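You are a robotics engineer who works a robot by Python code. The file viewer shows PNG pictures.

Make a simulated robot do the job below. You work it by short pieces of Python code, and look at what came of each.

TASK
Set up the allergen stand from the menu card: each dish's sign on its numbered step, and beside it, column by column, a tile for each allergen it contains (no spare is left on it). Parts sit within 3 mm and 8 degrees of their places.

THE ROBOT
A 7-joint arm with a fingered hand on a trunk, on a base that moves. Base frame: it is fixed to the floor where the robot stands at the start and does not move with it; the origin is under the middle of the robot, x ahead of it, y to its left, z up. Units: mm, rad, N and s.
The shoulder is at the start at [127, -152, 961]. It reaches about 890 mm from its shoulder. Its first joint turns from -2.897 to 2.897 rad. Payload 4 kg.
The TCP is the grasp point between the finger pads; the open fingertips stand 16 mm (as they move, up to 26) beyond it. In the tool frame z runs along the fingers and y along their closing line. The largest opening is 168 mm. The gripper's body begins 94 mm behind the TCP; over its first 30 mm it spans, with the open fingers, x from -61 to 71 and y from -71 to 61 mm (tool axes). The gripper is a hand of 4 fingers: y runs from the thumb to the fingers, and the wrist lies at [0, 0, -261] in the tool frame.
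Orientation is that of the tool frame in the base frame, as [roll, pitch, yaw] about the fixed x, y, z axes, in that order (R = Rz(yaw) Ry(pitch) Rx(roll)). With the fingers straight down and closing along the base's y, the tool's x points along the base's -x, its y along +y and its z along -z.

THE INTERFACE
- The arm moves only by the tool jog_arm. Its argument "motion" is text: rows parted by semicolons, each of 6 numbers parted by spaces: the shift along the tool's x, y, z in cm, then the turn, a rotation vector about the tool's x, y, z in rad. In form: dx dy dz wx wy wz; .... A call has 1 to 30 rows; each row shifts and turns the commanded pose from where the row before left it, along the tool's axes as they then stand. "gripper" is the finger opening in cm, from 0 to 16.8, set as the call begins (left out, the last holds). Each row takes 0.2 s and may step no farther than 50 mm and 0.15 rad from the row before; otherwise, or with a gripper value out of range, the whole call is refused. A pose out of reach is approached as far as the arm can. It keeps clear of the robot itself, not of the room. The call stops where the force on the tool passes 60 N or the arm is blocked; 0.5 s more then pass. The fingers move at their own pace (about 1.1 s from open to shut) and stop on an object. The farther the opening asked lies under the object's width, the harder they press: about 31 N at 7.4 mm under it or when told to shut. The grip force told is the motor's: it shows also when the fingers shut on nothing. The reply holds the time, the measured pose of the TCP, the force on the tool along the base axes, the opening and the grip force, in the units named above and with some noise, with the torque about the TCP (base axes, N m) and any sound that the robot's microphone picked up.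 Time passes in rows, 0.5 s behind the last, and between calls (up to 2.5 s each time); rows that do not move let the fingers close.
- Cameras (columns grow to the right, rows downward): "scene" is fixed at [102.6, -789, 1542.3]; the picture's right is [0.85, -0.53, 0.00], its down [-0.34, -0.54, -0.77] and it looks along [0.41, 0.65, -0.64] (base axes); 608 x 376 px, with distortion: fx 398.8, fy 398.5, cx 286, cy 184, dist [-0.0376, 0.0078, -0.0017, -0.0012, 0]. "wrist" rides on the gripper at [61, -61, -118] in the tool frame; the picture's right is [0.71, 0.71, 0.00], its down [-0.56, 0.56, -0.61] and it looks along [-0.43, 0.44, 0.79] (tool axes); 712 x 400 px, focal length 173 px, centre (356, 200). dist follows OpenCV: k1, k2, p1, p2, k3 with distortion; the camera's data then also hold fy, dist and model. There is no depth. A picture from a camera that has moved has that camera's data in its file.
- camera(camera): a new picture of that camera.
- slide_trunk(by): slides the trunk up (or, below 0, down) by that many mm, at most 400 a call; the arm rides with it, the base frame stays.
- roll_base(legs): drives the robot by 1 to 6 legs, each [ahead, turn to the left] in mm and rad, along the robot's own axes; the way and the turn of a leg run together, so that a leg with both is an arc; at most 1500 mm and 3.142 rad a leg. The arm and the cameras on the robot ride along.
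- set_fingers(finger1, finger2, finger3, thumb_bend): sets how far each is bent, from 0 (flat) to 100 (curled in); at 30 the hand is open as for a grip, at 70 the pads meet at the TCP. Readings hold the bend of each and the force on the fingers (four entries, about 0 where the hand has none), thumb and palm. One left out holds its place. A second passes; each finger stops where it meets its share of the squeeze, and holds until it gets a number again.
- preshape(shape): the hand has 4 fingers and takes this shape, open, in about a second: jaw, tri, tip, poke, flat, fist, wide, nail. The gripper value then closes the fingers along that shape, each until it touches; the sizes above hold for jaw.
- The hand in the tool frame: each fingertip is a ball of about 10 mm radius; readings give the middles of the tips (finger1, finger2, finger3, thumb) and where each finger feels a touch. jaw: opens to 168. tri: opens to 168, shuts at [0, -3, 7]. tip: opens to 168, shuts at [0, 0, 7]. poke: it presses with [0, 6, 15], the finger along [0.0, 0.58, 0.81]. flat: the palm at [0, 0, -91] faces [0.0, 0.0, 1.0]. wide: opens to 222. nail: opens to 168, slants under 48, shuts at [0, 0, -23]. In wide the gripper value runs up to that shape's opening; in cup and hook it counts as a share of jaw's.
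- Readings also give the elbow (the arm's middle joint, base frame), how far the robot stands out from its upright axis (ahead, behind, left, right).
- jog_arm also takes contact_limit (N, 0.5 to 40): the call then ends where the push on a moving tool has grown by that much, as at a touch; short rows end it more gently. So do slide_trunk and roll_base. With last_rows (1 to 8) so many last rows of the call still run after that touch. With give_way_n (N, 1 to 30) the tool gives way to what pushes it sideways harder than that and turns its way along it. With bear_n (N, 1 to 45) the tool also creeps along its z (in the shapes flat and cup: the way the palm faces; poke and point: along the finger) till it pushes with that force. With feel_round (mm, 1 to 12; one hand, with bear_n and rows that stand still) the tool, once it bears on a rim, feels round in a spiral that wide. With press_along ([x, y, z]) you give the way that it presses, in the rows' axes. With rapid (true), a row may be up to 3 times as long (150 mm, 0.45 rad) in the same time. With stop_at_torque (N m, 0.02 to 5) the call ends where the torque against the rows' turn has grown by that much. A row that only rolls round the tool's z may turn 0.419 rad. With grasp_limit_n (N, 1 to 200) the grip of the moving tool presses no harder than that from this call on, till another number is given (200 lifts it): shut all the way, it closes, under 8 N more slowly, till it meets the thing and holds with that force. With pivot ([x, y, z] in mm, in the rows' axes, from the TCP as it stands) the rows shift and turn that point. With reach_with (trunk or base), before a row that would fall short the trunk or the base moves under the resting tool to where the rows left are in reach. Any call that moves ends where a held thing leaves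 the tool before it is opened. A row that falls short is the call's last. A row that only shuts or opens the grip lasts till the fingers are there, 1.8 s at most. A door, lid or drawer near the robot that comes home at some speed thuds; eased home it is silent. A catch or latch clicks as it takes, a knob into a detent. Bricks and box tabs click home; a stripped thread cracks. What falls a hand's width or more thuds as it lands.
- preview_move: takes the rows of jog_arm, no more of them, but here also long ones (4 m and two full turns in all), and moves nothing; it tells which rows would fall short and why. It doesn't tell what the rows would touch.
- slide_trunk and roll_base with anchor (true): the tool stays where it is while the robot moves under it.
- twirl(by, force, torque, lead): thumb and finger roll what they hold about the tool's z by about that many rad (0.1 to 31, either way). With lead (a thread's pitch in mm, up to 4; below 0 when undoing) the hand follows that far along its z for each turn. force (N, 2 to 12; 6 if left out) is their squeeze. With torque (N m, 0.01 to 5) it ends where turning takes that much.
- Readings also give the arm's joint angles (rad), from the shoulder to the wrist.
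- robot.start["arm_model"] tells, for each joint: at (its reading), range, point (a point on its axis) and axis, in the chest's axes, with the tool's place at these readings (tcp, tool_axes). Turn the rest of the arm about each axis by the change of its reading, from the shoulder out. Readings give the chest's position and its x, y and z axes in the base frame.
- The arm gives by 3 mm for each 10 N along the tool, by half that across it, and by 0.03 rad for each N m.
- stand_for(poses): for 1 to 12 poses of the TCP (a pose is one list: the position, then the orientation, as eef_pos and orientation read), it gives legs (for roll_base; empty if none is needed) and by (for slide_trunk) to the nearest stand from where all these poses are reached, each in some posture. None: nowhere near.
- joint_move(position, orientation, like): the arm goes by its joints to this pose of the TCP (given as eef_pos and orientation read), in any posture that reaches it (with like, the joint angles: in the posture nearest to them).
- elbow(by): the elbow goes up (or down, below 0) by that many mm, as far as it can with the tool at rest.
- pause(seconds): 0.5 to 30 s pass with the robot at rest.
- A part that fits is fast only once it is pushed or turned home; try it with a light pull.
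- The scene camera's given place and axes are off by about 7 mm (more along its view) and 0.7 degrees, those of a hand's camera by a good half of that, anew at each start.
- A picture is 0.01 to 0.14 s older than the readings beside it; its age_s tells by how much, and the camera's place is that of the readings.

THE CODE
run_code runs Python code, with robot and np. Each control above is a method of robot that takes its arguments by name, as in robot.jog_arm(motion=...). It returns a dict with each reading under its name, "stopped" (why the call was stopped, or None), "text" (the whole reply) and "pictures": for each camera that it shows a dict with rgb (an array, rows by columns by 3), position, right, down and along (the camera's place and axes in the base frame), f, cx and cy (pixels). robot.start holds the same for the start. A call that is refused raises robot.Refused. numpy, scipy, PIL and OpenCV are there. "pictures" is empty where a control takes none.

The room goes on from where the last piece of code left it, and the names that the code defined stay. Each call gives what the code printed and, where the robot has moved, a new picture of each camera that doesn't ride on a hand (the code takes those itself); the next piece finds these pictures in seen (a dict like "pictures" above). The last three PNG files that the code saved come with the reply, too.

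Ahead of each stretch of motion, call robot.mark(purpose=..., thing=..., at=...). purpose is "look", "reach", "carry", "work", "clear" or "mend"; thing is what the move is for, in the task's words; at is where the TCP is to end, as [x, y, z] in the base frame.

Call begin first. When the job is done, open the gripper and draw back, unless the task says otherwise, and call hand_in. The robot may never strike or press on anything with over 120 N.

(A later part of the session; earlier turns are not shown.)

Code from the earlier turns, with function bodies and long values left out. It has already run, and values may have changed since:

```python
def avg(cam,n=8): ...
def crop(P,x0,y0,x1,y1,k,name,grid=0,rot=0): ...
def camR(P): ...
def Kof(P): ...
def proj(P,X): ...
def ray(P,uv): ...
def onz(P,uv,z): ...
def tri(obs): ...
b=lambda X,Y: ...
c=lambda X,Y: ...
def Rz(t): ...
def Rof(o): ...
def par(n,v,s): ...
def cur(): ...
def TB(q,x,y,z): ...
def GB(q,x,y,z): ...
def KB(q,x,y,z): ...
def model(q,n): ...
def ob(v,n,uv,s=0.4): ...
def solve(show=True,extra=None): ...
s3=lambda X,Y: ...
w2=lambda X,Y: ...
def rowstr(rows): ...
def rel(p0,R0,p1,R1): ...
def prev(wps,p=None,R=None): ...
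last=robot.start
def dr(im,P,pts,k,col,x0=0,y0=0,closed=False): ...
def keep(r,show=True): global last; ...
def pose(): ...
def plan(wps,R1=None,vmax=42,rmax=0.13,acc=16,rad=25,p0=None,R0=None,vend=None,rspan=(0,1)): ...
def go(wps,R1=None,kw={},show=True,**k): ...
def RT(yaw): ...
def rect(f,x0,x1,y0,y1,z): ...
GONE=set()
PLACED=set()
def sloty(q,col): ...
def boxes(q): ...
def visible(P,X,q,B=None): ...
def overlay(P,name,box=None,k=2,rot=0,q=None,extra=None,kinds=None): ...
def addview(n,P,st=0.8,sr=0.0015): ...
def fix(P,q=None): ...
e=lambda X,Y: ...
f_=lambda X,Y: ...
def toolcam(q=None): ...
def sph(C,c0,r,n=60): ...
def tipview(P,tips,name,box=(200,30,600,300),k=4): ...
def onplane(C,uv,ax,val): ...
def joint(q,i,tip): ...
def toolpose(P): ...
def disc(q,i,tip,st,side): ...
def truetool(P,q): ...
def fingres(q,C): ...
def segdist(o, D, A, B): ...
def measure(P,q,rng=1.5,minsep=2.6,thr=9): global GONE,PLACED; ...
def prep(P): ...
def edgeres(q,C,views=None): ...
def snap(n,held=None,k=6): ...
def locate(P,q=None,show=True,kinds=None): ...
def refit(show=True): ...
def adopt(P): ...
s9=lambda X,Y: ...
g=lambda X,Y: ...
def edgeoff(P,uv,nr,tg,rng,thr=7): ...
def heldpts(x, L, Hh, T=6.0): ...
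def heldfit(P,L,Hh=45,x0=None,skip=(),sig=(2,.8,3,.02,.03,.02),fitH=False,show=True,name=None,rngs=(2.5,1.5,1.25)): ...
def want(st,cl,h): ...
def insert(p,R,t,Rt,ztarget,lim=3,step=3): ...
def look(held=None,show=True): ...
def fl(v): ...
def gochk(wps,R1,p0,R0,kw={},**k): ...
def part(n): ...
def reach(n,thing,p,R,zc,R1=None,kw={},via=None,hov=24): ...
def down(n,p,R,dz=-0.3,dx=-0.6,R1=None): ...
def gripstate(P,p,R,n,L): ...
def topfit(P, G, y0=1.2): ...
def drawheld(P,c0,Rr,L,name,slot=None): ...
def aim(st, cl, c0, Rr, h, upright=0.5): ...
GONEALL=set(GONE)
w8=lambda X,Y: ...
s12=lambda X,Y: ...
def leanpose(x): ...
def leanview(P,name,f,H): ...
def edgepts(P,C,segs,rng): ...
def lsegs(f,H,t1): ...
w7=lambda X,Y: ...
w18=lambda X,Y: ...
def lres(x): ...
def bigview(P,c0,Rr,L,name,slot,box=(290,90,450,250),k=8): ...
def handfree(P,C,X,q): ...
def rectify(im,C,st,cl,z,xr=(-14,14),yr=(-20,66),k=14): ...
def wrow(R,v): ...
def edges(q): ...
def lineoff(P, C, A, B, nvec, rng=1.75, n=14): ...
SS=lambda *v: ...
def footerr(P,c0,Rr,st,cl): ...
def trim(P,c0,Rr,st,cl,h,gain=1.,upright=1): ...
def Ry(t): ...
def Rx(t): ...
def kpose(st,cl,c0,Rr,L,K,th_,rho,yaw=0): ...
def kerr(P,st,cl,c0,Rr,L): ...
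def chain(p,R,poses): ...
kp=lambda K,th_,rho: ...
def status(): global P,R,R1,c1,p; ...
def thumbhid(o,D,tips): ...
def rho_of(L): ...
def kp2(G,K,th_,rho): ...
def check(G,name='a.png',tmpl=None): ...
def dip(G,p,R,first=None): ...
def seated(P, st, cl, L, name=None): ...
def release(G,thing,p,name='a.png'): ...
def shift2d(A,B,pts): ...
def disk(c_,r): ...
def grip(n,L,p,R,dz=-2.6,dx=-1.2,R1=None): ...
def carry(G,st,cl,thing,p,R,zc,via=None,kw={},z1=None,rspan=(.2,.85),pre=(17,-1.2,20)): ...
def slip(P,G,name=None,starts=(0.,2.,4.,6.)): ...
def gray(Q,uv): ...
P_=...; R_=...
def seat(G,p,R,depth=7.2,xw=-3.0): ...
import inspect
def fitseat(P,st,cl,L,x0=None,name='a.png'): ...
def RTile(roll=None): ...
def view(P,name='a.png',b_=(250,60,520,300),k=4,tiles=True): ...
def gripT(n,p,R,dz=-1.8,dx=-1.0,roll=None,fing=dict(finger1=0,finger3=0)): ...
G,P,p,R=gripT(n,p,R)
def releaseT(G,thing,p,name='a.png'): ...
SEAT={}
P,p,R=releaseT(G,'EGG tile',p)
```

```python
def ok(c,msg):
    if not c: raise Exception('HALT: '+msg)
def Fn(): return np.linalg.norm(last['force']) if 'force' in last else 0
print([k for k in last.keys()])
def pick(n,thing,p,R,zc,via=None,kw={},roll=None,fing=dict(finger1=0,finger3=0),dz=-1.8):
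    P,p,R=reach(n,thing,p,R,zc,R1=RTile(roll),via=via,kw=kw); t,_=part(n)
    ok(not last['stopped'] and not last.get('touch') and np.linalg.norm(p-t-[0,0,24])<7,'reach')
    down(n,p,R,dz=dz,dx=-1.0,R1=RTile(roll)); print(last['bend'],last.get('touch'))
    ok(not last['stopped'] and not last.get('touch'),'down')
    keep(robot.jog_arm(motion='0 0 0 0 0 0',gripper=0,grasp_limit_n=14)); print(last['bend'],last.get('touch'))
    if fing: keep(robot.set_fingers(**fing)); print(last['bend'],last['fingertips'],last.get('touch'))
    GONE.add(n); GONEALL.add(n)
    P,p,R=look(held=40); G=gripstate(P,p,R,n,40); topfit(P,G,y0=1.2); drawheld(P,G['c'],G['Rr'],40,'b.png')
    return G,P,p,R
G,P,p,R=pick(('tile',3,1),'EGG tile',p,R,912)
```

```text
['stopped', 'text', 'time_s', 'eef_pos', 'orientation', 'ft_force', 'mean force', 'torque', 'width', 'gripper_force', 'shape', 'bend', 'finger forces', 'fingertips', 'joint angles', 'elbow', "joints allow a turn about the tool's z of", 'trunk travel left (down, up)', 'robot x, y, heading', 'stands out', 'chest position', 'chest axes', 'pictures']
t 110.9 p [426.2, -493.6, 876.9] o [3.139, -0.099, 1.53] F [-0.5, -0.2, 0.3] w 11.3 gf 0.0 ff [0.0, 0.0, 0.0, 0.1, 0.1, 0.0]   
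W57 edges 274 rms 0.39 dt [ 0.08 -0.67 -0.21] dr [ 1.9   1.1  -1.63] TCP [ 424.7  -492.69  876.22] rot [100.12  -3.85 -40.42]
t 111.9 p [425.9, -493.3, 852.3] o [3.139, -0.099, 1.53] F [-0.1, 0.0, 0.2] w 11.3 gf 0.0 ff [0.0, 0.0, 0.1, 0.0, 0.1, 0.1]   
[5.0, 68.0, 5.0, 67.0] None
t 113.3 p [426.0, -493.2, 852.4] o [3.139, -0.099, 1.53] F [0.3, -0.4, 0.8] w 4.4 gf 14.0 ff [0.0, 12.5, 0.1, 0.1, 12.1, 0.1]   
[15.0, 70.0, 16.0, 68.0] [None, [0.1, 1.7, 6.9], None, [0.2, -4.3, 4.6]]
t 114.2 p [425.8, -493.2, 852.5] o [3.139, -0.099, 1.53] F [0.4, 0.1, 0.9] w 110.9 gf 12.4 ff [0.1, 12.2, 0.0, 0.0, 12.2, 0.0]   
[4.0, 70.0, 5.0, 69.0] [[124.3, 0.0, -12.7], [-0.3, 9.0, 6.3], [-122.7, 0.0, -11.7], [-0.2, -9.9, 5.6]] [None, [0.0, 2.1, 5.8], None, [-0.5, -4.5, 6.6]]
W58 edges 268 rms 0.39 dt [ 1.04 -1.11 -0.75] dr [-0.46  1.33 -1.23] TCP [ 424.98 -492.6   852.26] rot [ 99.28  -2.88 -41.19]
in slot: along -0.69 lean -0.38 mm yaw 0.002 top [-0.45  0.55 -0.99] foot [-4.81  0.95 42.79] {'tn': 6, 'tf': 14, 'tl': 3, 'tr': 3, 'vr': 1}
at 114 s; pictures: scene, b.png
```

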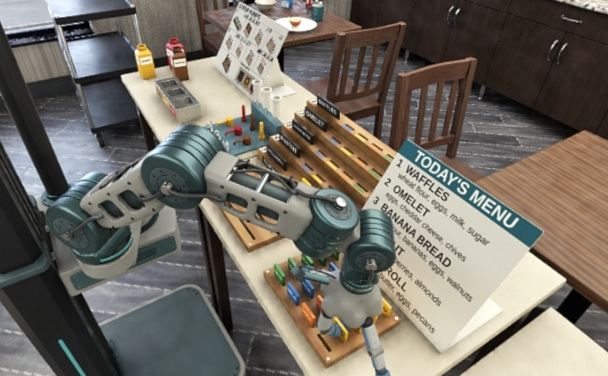

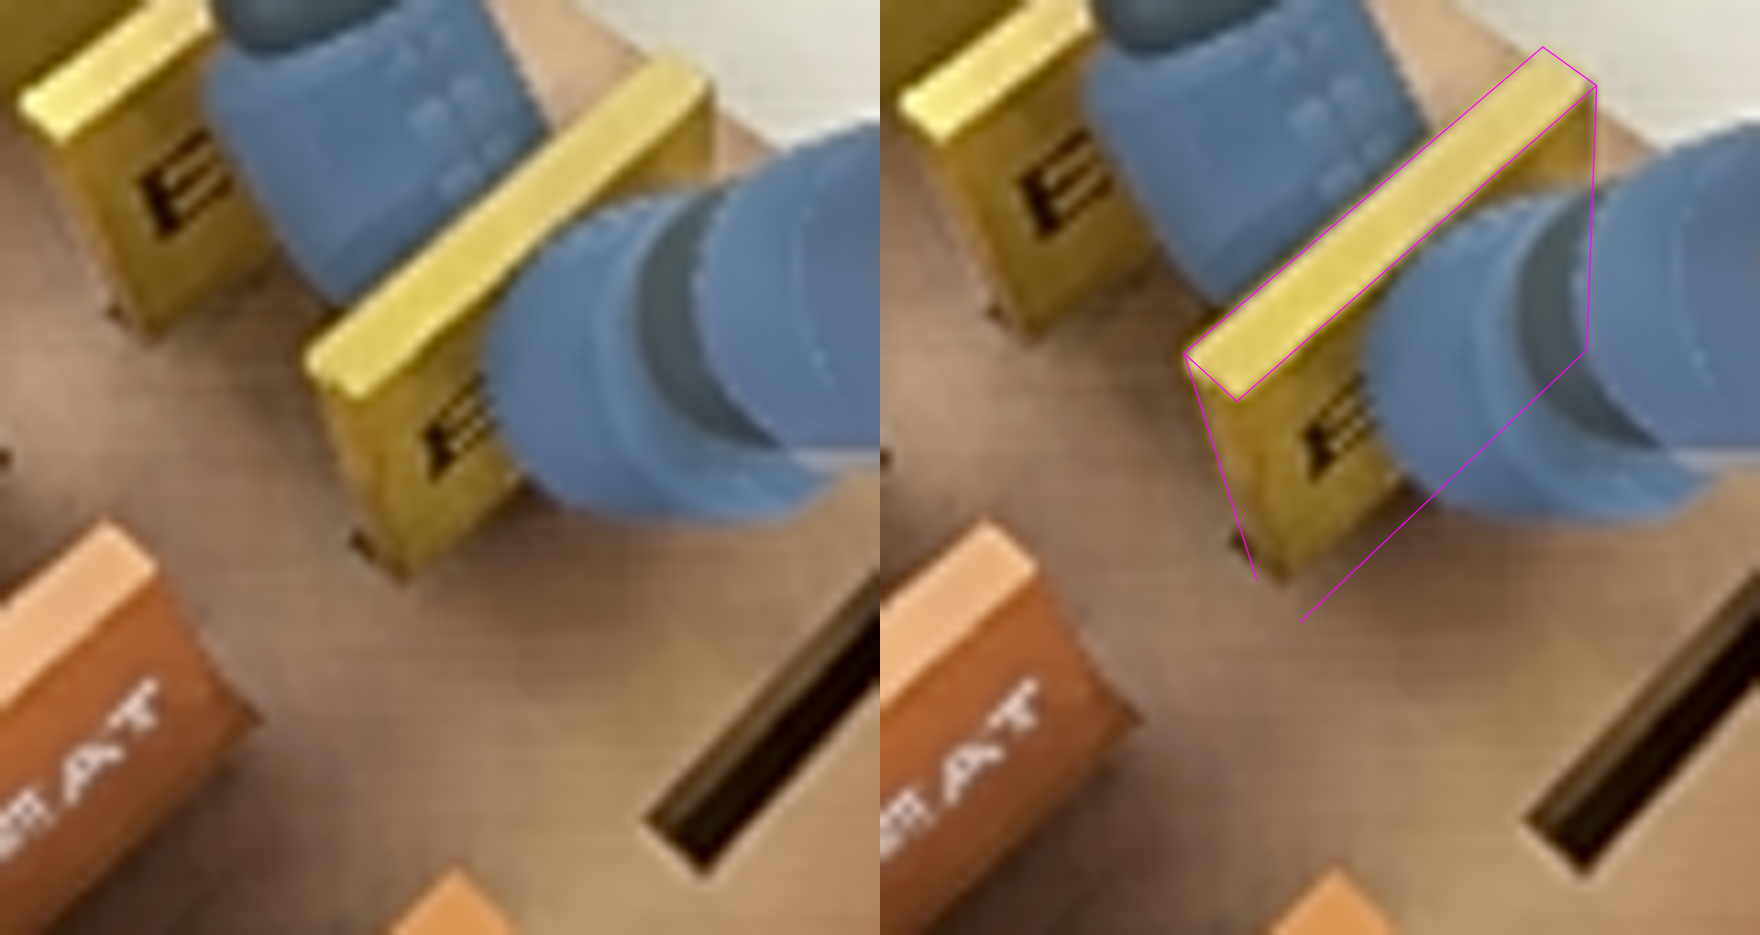

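```python
def Fn(): return np.linalg.norm(last['ft_force'])
def held2(): 
    t=last.get('touch'); return bool(t) and t[1] is not None and t[3] is not None and t[0] is None and t[2] is None
def seatT(G,p,R,depth=7.4,xw=-3.0):
    rho=rho_of(40); s=.85
    ps=[kp2(G,(xw+.2,.0,-2.7*s),-.24,rho),kp2(G,(xw+.1,.5,-3.5*s),-.16,rho),kp2(G,(xw,.6,-4.4*s),-.09,rho*.87),kp2(G,(xw,.4,-5.3),-.055,rho*.5),kp2(G,(xw+.1,.2,-6.4),-.03,rho*.2),kp2(G,(xw+.3,.1,-depth),-.02,0)]
    keep(robot.jog_arm(motion=rowstr(chain(p,R,ps)),contact_limit=3)); print(last.get('touch'))
    return check(G,'c.png')
def put(G,st,cl,thing,p,R,zc,via=None,rel_=None,z1=918,rspan=(.3,.9),kw={}):
    global P_,p_,R_
    ok(held2(),'grip')
    P_,p_,R_=carry(G,st,cl,thing,p,R,zc,via=via,z1=z1,rspan=rspan,kw=kw)
    ok(not last['stopped'] and held2() and G['ncc']>.85 and abs(G['now'][0][2]-G['c'][2])<1.2 and G['K'][2]>2,'carry')
    P_,p_,R_=dip(G,p_,R_); K=G['K']
    ok(not last['stopped'] and held2() and G['ncc']>.85 and -4.4<K[0]<-1.2 and -2.6<K[1]<.4 and -3<K[2]<.3,'dip')
    P_,p_,R_=seatT(G,p_,R_); K=G['K']
    ok(not last['stopped'] and held2() and G['ncc']>.85 and K[2]<-5.5 and Fn()<3 and abs(G['ang'][1])<.05 and abs(G['ang'][0])<.12,'seat')
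    P_,p_,R_=(rel_ or releaseT)(G,thing,p_,'d.png')
    return P_,p_,R_
P,p,R=put(G,3,1,'EGG tile',p,R,965,via=[[565,-165,962]])
```

```text
t 118.3 p [692.3, -115.1, 946.1] o [2.854, -0.006, 1.576] F [0.7, -0.3, 0.4] w 111.3 gf 11.8 ff [0.0, 11.6, 0.0, 0.0, 11.6, 0.0]   
[4.0, 70.0, 5.0, 69.0] [None, [-0.1, 2.4, 5.9], None, [0.2, -4.7, 6.0]]
W59 edges 455 rms 0.36 dt [1.15 0.09 0.03] dr [ 0.98 -0.74  0.55] TCP [ 692.34 -114.89  945.39] rot [   7.39 -287.28    3.46]
slip [-0.05 -0.01 -0.11] [-0.32  4.22  1.57] ncc 0.97 top [-0.52  0.53 -1.1 ] foot [-4.7   0.95 42.7 ]
corner [ 4.52 19.71  6.71] pitch,roll,yaw [-297.78  -84.25    1.98]
t 119.5 p [685.2, -114.0, 937.0] o [2.853, 0.001, 1.575] F [0.3, -0.4, -0.4] w 111.3 gf 11.8 ff [0.0, 11.8, 0.1, 0.1, 11.6, 0.0]   
[None, [0.0, 2.9, 6.2], None, [0.4, -3.6, 5.7]]
W60 edges 439 rms 0.34 dt [-0.87 -1.23  0.71] dr [ 1.75 -0.25  1.15] TCP [ 684.91 -114.94  936.79] rot [   1.11 -288.75    4.86]
slip [-0.01  0.02 -0.14] [-6.61  1.66  2.52] ncc 0.94 top [-0.47  0.51 -1.12] foot [-4.76  1.2  42.66]
corner [-2.56 19.16 -1.93] pitch,roll,yaw [-305.79  -92.61    0.07]
t 121.2 p [696.5, -117.7, 929.8] o [3.133, -0.092, 1.553] F [1.5, -0.2, 0.2] w 111.3 gf 11.5 ff [0.0, 12.0, 0.1, 0.0, 11.5, 0.1]   
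[None, [0.3, 3.6, 6.6], None, [-0.1, -3.9, 5.9]]
W61 edges 569 rms 0.32 dt [-0.52 -0.14  0.09] dr [ 0.2  -0.43 -1.57] TCP [ 696.05 -117.53  931.15] rot [ 92.72  -7.17 -19.62]
slip [-0.01  0.01 -0.08] [-28.5    0.33   1.76] ncc 0.88 top [-0.46  0.36 -1.05] foot [-4.81  2.01 42.7 ]
corner [-2.67 20.52 -7.47] pitch,roll,yaw [-43.68  -6.12   1.55]
t 122.3 p [696.5, -117.9, 929.7] o [3.137, -0.093, 1.551] F [0.3, -0.8, -0.4] w 11.2 gf 0.0 ff [0.0, 0.0, 0.0, 0.0, 0.1, 0.0]   
[4.0, 68.0, 5.0, 67.0] [[124.3, 0.0, -12.7], [-1.2, 13.0, 6.2], [-123.3, 0.6, -11.7], [-0.3, -14.0, 6.2]] None
top: across -1.7 along 3.0 height 36.2 roll 0.004 n 52 rms 0.47
at 122 s; pictures: scene, a.png, c.png, d.png
```

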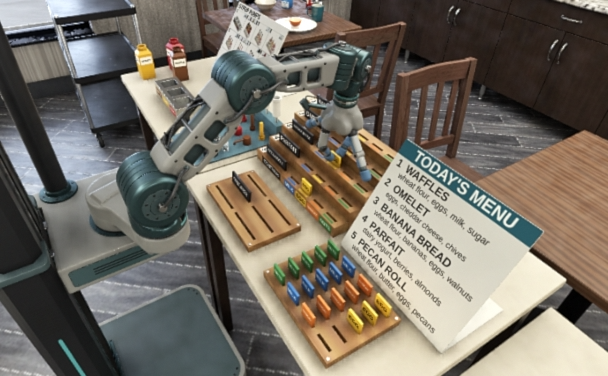

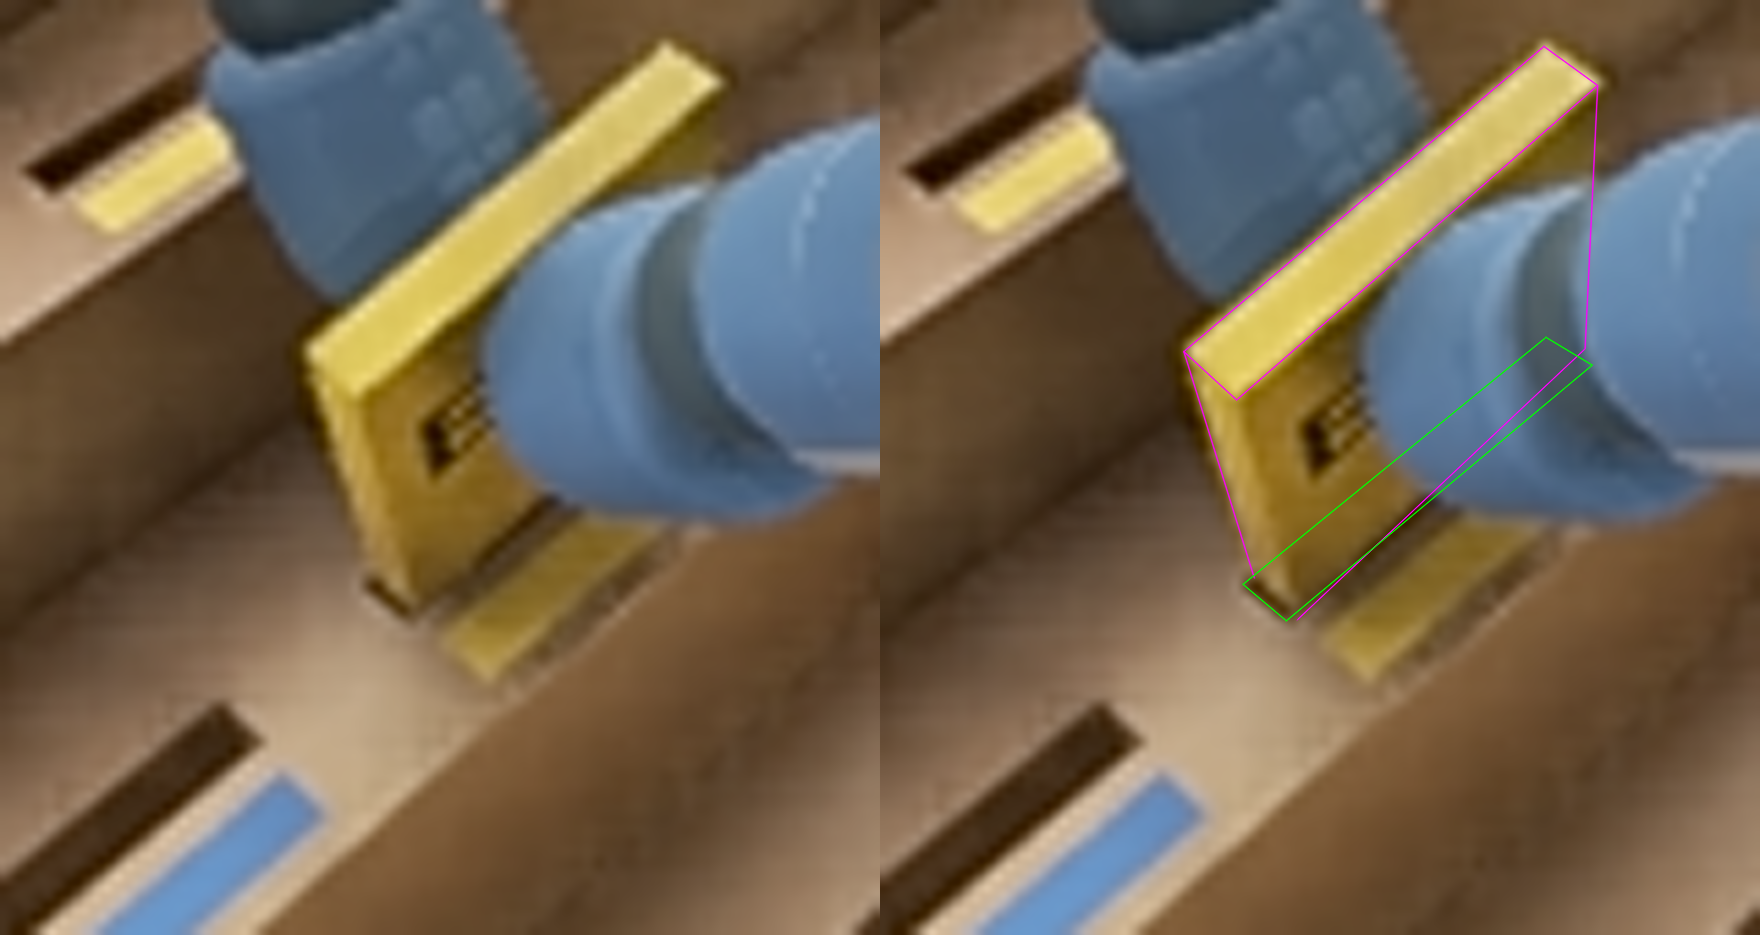

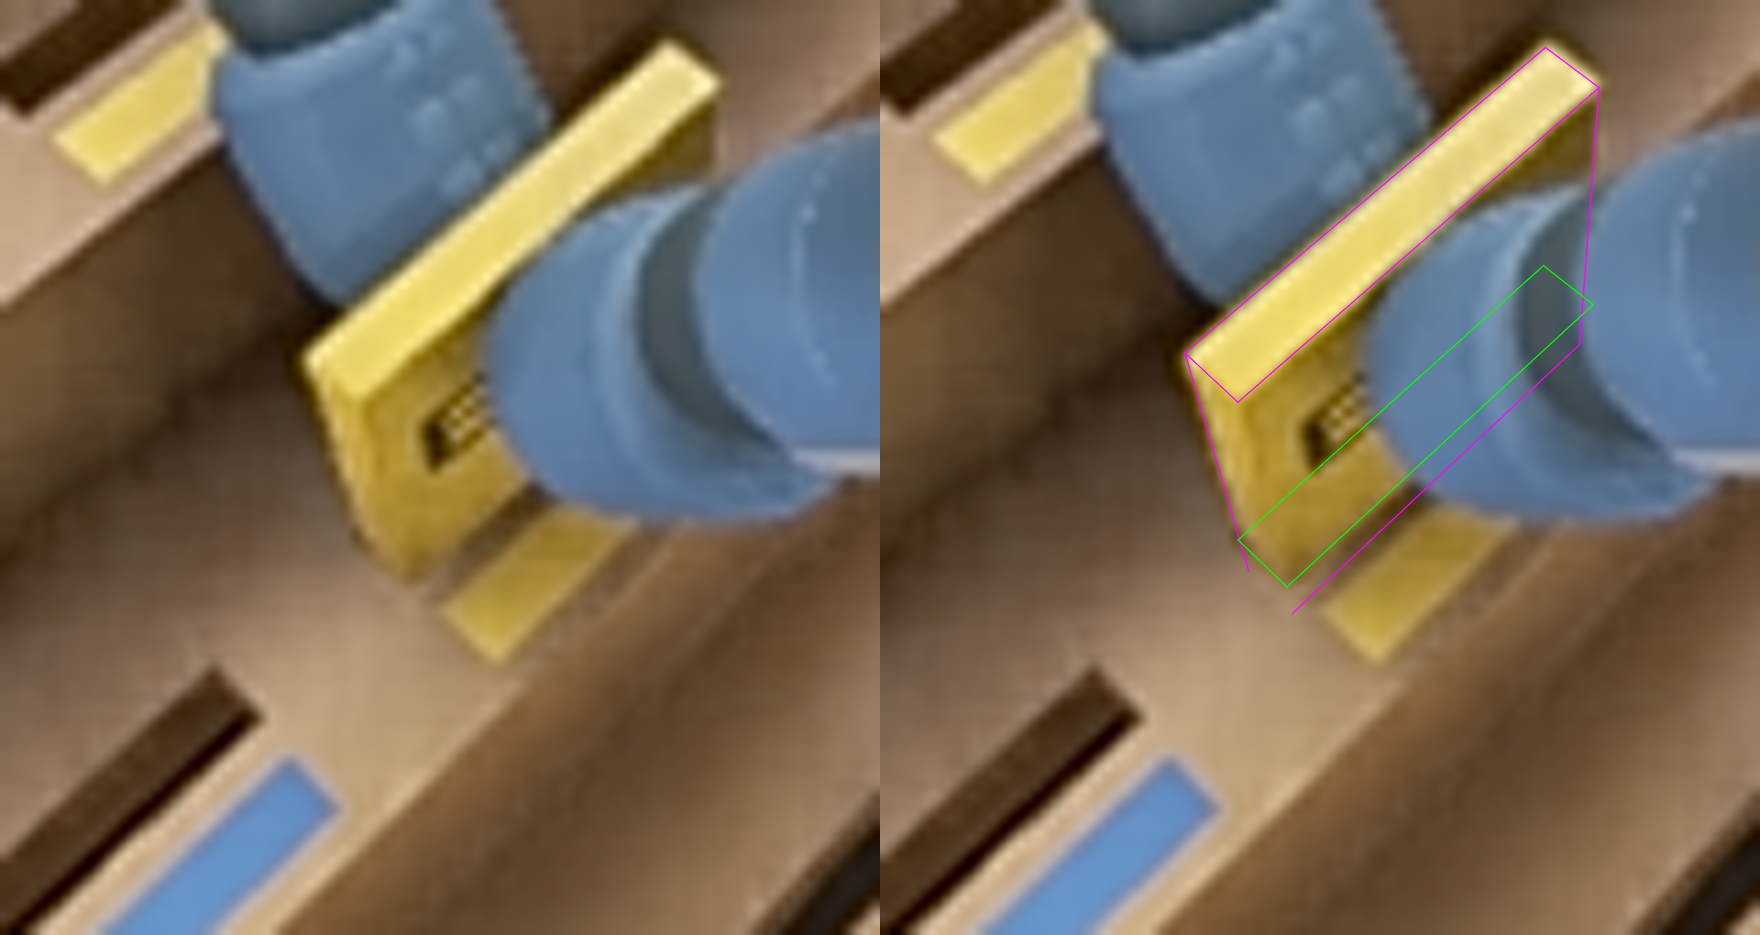

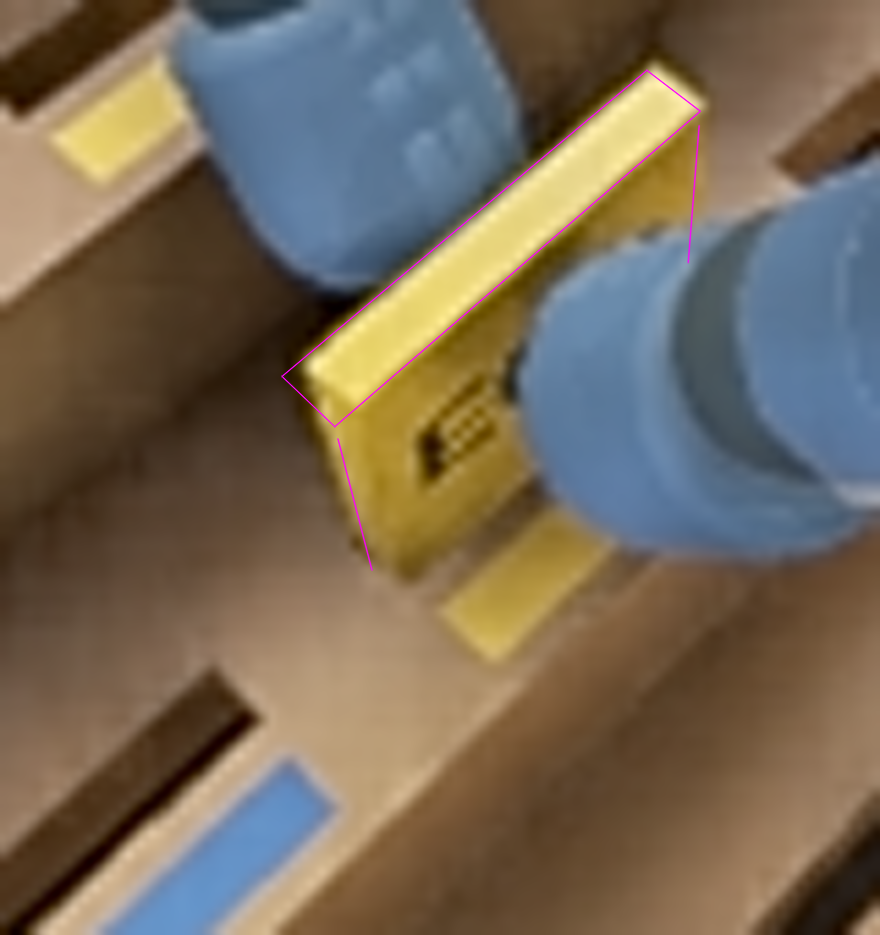

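```python
src=inspect.getsource(fitseat).replace("vl=(f(-3,L/2,-2),f(-3,L/2,-28))","vl=(f(3 if L<60 else -3,L/2,-2),f(3 if L<60 else -3,L/2,-28))").replace("(2.5,1.75,1.25)","(2.,1.5,1.25)")
exec(src)
def releaseT(G,thing,p,name='a.png'):
    robot.mark(purpose='clear',thing=thing,at=fl(p+[0,0,35]))
    keep(robot.jog_arm(motion='0 0 0 0 0 0',gripper=1.1)); PLACED.add((G['st'],G['cl'])); print(last['bend'],last['fingertips'],last.get('touch'))
    P,p,R=look(show=False); SEAT[(G['st'],G['cl'])]=fitseat(P,G['st'],G['cl'],G['L'],[-.4,0,33,0],name); return P,p,R
SEAT[(3,1)]=fitseat(P,3,1,40,[-.4,0,33,0])
```

```text
top: across 0.2 along 0.3 height 32.6 roll -0.000 n 51 rms 0.22
at 122 s; pictures: a.png
```

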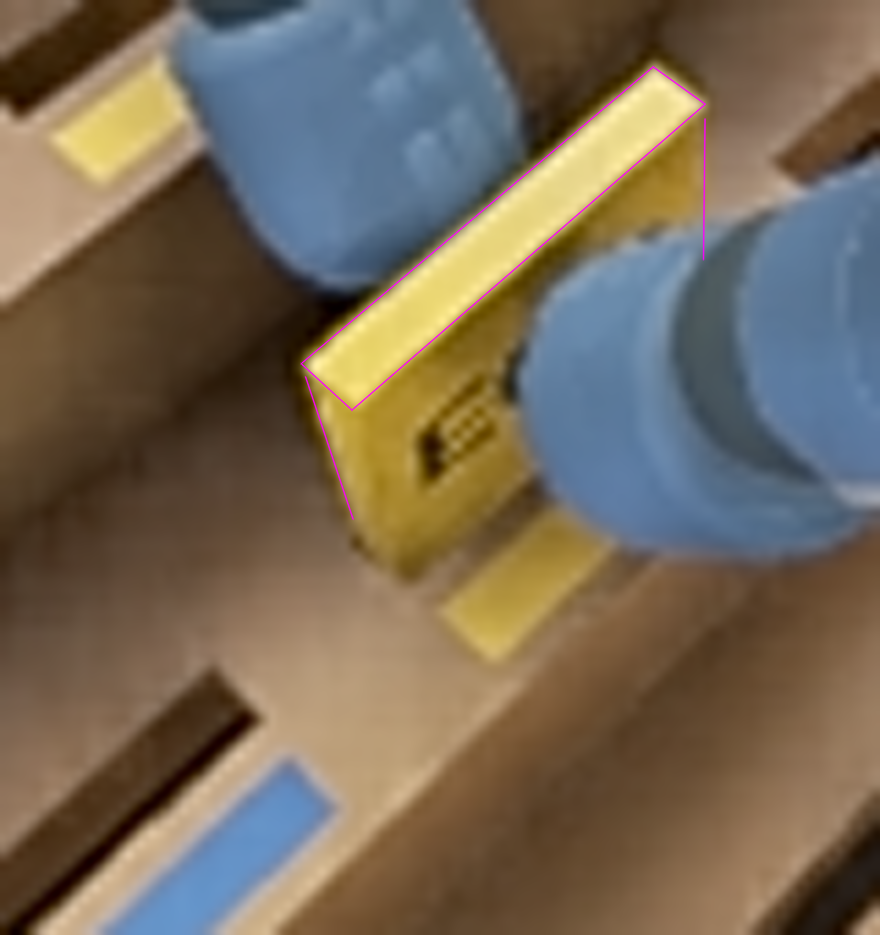

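```python
G,P,p,R=pick(('tile',3,2),'EGG tile',p,R,968,via=[[585,-160,945]])
P,p,R=put(G,2,1,'EGG tile',p,R,995,via=[[590,-160,975]])
```

```text
t 125.9 p [461.0, -494.3, 876.4] o [-3.141, -0.102, 1.529] F [0.1, 0.2, 0.5] w 13.0 gf 0.1 ff [0.0, 0.0, 0.0, 0.0, 0.0, 0.0]   
W63 edges 293 rms 0.32 dt [-0.53 -1.08 -0.83] dr [0.73 1.77 1.07] TCP [ 460.95 -493.65  875.84] rot [102.22  -0.51 -42.77]
t 127.0 p [460.5, -494.2, 851.9] o [-3.14, -0.102, 1.529] F [-0.2, 0.8, -0.1] w 13.0 gf 0.1 ff [0.0, 0.0, 0.0, 0.1, 0.0, 0.0]   
[4.0, 67.0, 5.0, 67.0] None
t 127.9 p [460.5, -494.2, 852.0] o [3.141, -0.102, 1.529] F [0.2, 0.6, 0.3] w 6.0 gf 14.3 ff [0.0, 10.5, 0.1, 0.1, 10.3, 0.0]   
[7.0, 70.0, 8.0, 69.0] [None, [-0.3, 3.4, 5.6], None, [0.2, -3.1, 4.9]]
t 128.9 p [460.5, -494.2, 852.0] o [3.141, -0.102, 1.529] F [0.0, 0.6, 0.0] w 109.2 gf 10.6 ff [0.1, 10.7, 0.1, 0.0, 10.7, 0.0]   
[6.0, 70.0, 6.0, 69.0] [[123.2, -0.3, -10.7], [0.0, 10.2, 4.7], [-123.1, 0.0, -11.7], [-0.5, -10.1, 5.0]] [None, [-0.6, 2.6, 5.9], None, [0.3, -2.9, 4.5]]
W64 edges 278 rms 0.35 dt [ 0.35 -0.04 -1.02] dr [ 0.74  1.56 -1.  ] TCP [ 460.59 -493.34  851.69] rot [101.67  -0.8  -42.85]
in slot: along -0.78 lean 0.01 mm yaw 0.002 top [-1.1   1.33 -1.64] foot [-5.57  1.37 42.14] {'tn': 8, 'tf': 14, 'tl': 3, 'tr': 3, 'vr': 0}
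t 133.0 p [736.7, -116.2, 976.0] o [2.844, -0.004, 1.577] F [0.7, -0.3, -0.4] w 109.6 gf 10.7 ff [0.0, 10.4, 0.0, 0.0, 10.5, 0.1]   
[5.0, 70.0, 6.0, 69.0] [None, [-0.4, 3.1, 5.1], None, [-0.4, -2.7, 4.6]]
W65 edges 455 rms 0.30 dt [ 1.28 -0.38  0.79] dr [ 1.44 -0.76  0.66] TCP [ 735.42 -114.81  976.06] rot [   6.24 -299.66    6.86]
slip [-0.08 -0.02 -0.03] [-4.79  0.35  2.37] ncc 0.94 top [-1.19  1.27 -1.67] foot [-5.64  1.51 42.11]
corner [ 3.53 19.9   8.06] pitch,roll,yaw [-306.61  -91.48    2.05]
t 134.3 p [729.2, -115.3, 966.2] o [2.844, -0.004, 1.577] F [-0.3, -0.8, 0.1] w 109.6 gf 10.7 ff [0.1, 10.9, 0.0, 0.1, 10.5, 0.0]   
[None, [-0.7, 3.1, 5.6], None, [-0.4, -3.4, 4.5]]
W66 edges 429 rms 0.32 dt [ 0.43 -1.14  0.52] dr [ 1.56 -1.39 -0.47] TCP [ 728.24 -115.2   965.58] rot [   6.86 -298.95    6.93]
slip [-0.03  0.01  0.04] [-37.6   15.86   8.89] ncc 0.89 top [-1.26  1.04 -1.58] foot [-5.03  2.69 42.23]
corner [-2.41 20.05 -1.92] pitch,roll,yaw [-338.25  -73.12   -2.19]
t 135.6 p [737.8, -114.9, 967.8] o [3.049, -0.006, 1.559] F [0.5, 0.0, -0.8] w 109.6 gf 10.5 ff [0.0, 10.8, 0.1, 0.1, 10.9, 0.0] STOP stopped in row 4: the force on the tool changed by as much as was asked; the commanded pose now lies on the row's line, as far along as the tool got 
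[None, [-0.7, 2.6, 6.4], None, [0.0, -2.7, 4.9]]
W67 edges 537 rms 0.30 dt [-0.45 -0.34 -0.4 ] dr [ 1.96 -2.28  0.81] TCP [ 736.68 -114.34  967.62] rot [  5.8  -92.73 -13.31]
slip [-0.24 -0.08  0.2 ] [-52.89  10.13   4.52] ncc 0.91 top [-1.42  0.84 -1.42] foot [-5.45  3.18 42.33]
corner [-2.11 20.36 -1.84] pitch,roll,yaw [-146.89  -83.91   -3.92]
Traceback (most recent call last):
  File "code87", line 2, in <module>
    P,p,R=put(G,2,1,'EGG tile',p,R,995,via=[[590,-160,975]])
          ~~~^^^^^^^^^^^^^^^^^^^^^^^^^^^^^^^^^^^^^^^^^^^^^^^
  File "code85", line 17, in put
    ok(not last['stopped'] and held2() and G['ncc']>.85 and K[2]<-5.5 and Fn()<3 and abs(G['ang'][1])<.05 and abs(G['ang'][0])<.12,'seat')
    ~~^^^^^^^^^^^^^^^^^^^^^^^^^^^^^^^^^^^^^^^^^^^^^^^^^^^^^^^^^^^^^^^^^^^^^^^^^^^^^^^^^^^^^^^^^^^^^^^^^^^^^^^^^^^^^^^^^^^^^^^^^^^^^^^^^^^^
  File "code84", line 2, in ok
    if not c: raise Exception('HALT: '+msg)
              ^^^^^^^^^^^^^^^^^^^^^^^^^^^^^
Exception: HALT: seat
at 136 s; pictures: scene, b.png, a.png, c.png
```

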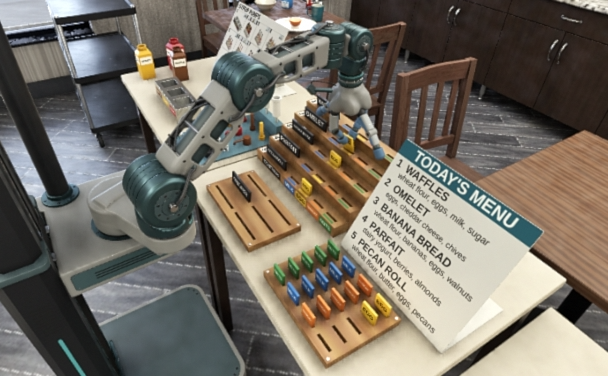

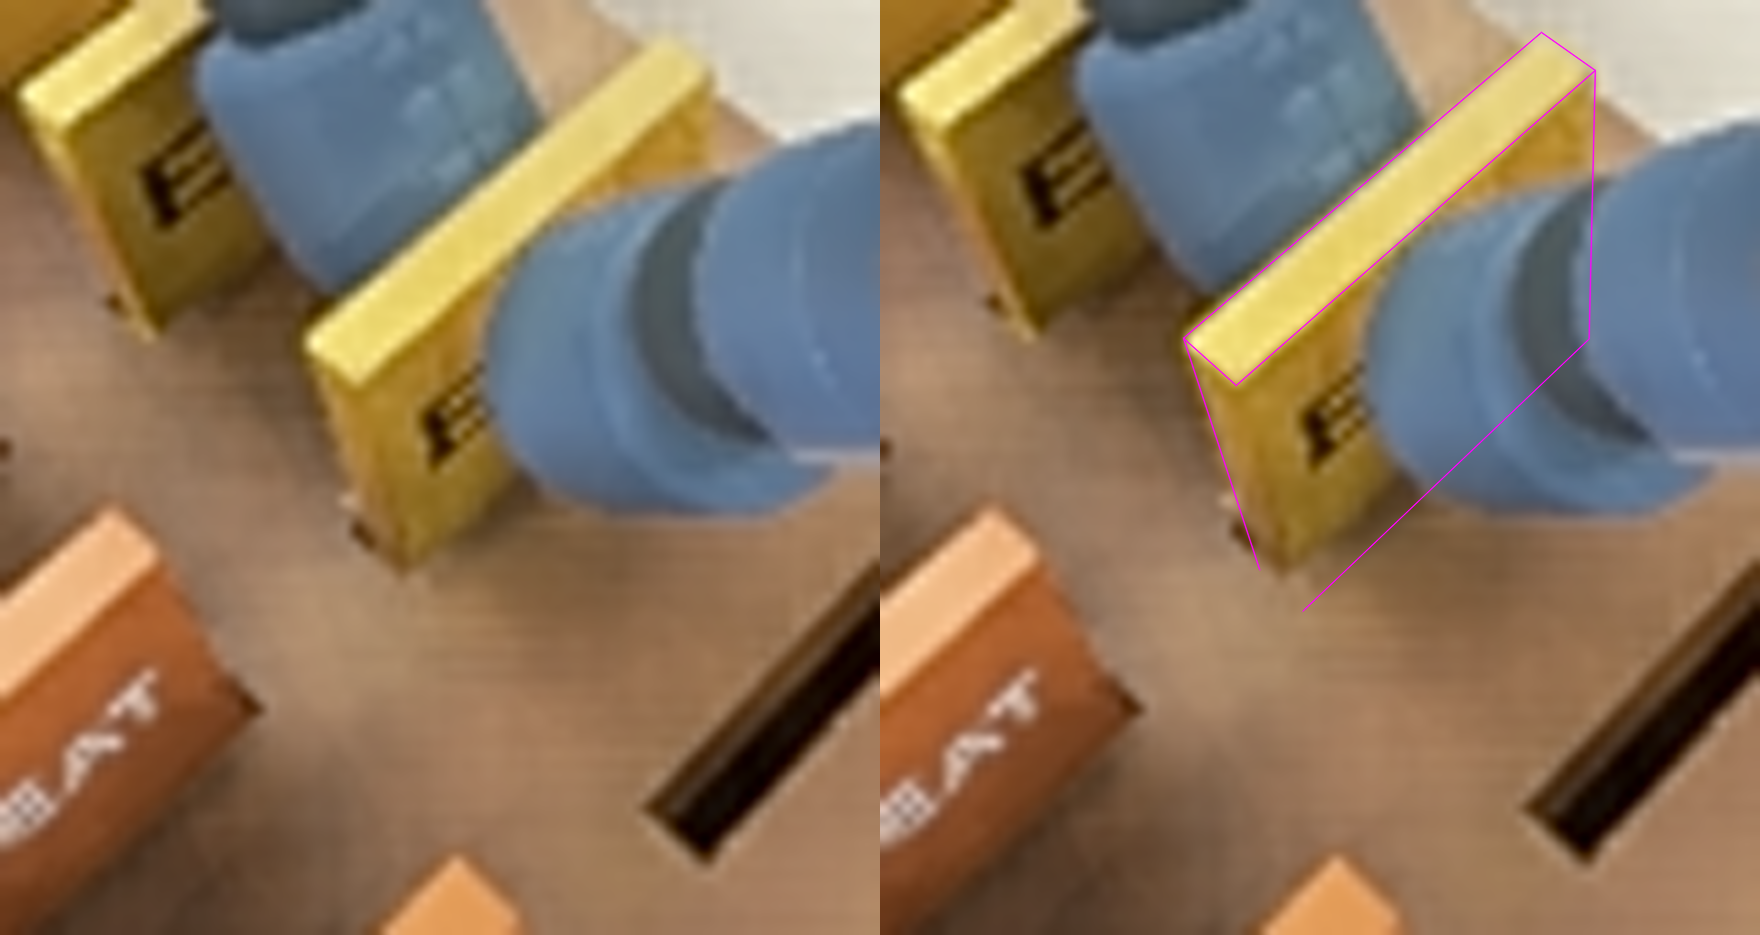

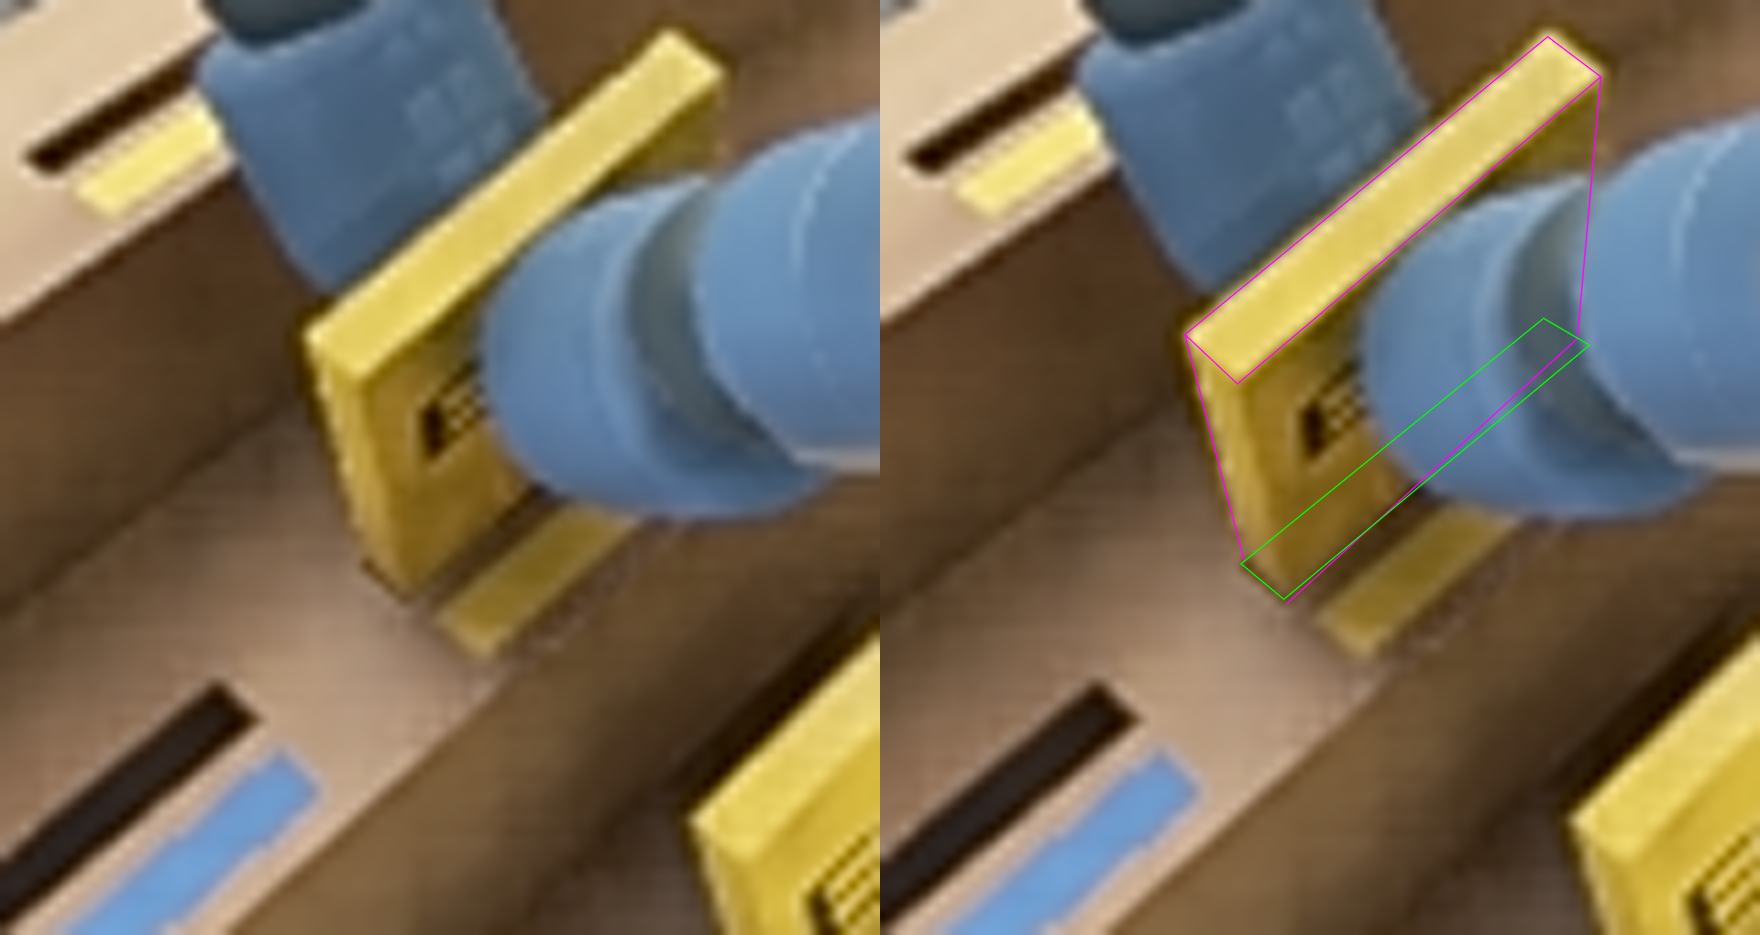

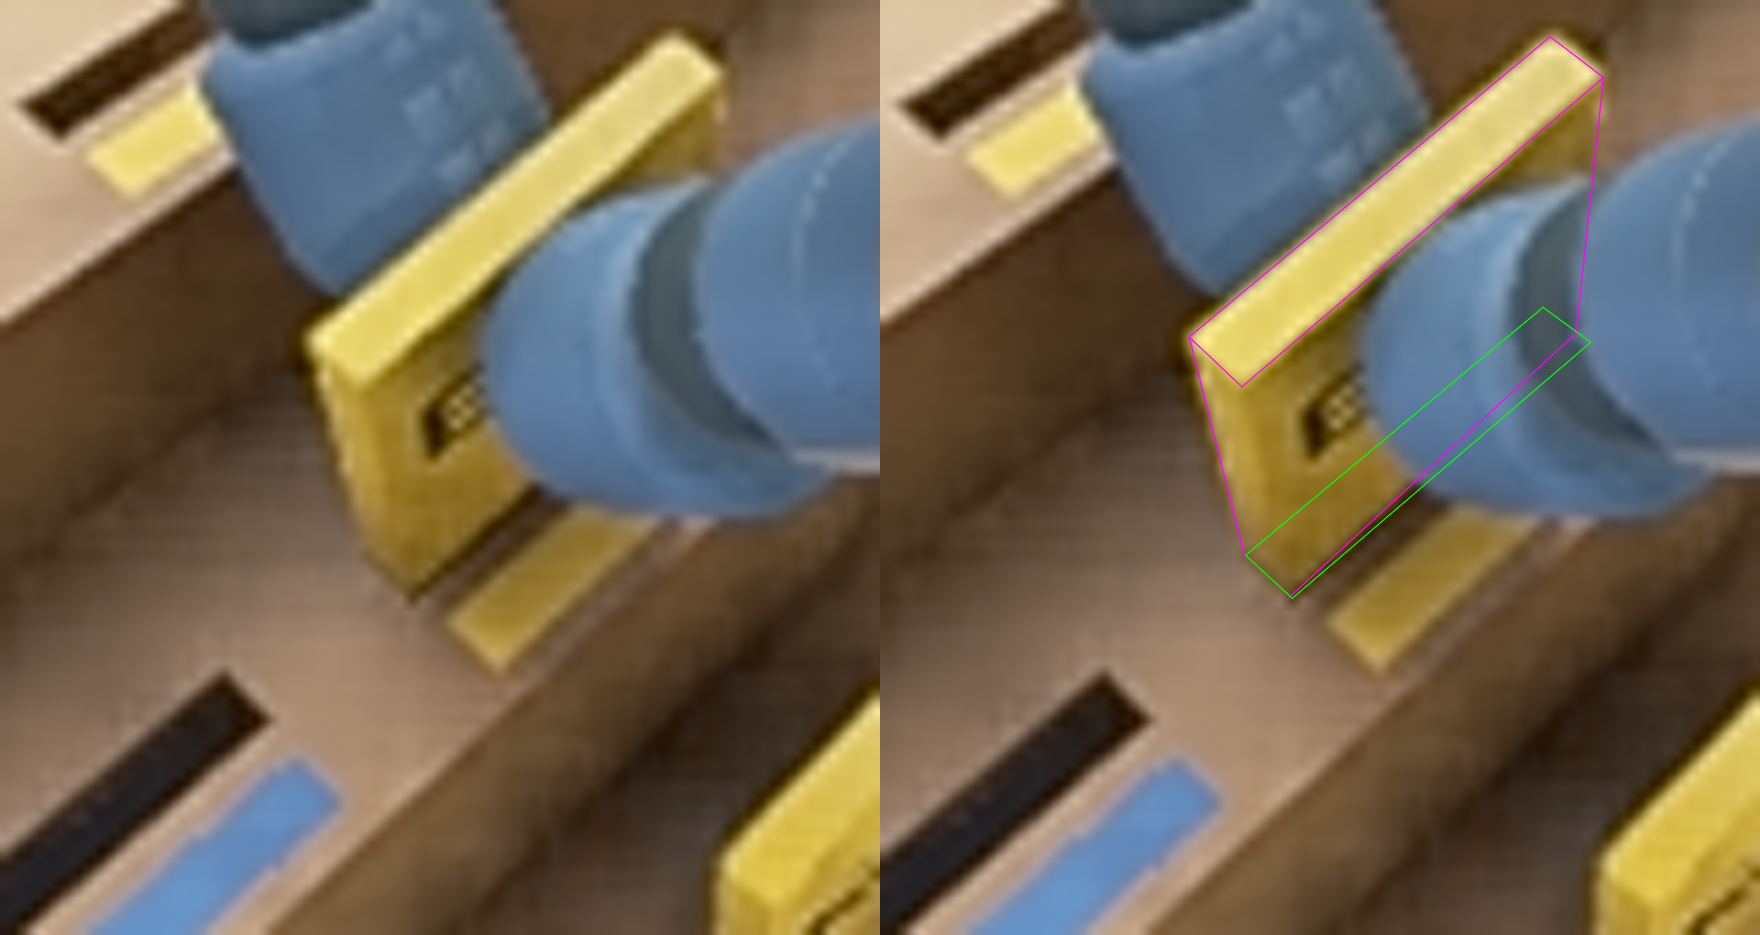

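```python
P,p,R=P_,p_,R_
robot.mark(purpose='mend',thing='EGG tile',at=fl(kp2(G,(-2.8,.1,-7.4),-.02,0)[0]))
ps=[kp2(G,K,th,ro) for K,th,ro in [((-3.0,.1,-2.0),-.125,-.084),((-3.3,.1,-2.9),-.10,-.08),((-3.3,.2,-4.0),-.075,-.07),((-3.2,.2,-5.3),-.05,-.045),((-3.0,.1,-6.4),-.03,-.018),((-2.8,.1,-7.4),-.02,0)]]
keep(robot.jog_arm(motion=rowstr(chain(p,R,ps)),contact_limit=3)); print(last.get('touch'))
P,p,R=check(G,'c.png')
```

```text
t 137.4 p [741.8, -119.3, 961.3] o [-3.115, -0.083, 1.557] F [1.3, 0.3, 1.0] w 109.6 gf 10.7 ff [0.0, 11.0, 0.1, 0.0, 10.5, 0.0]   
[None, [1.2, 2.5, 6.2], None, [-0.4, -2.7, 5.5]]
W68 edges 611 rms 0.33 dt [ 0.78 -0.44 -0.05] dr [ 0.24 -0.12 -0.93] TCP [ 740.11 -118.7   961.37] rot [ 85.83  27.82 -14.29]
slip [-0.23 -0.08  0.31] [-96.21  11.66   5.26] ncc 0.89 top [-1.43  0.51 -1.29] foot [-5.39  4.74 42.33]
corner [-2.28 19.57 -7.13] pitch,roll,yaw [-67.96  -4.21  -0.23]
at 137 s; pictures: scene, c.png
```

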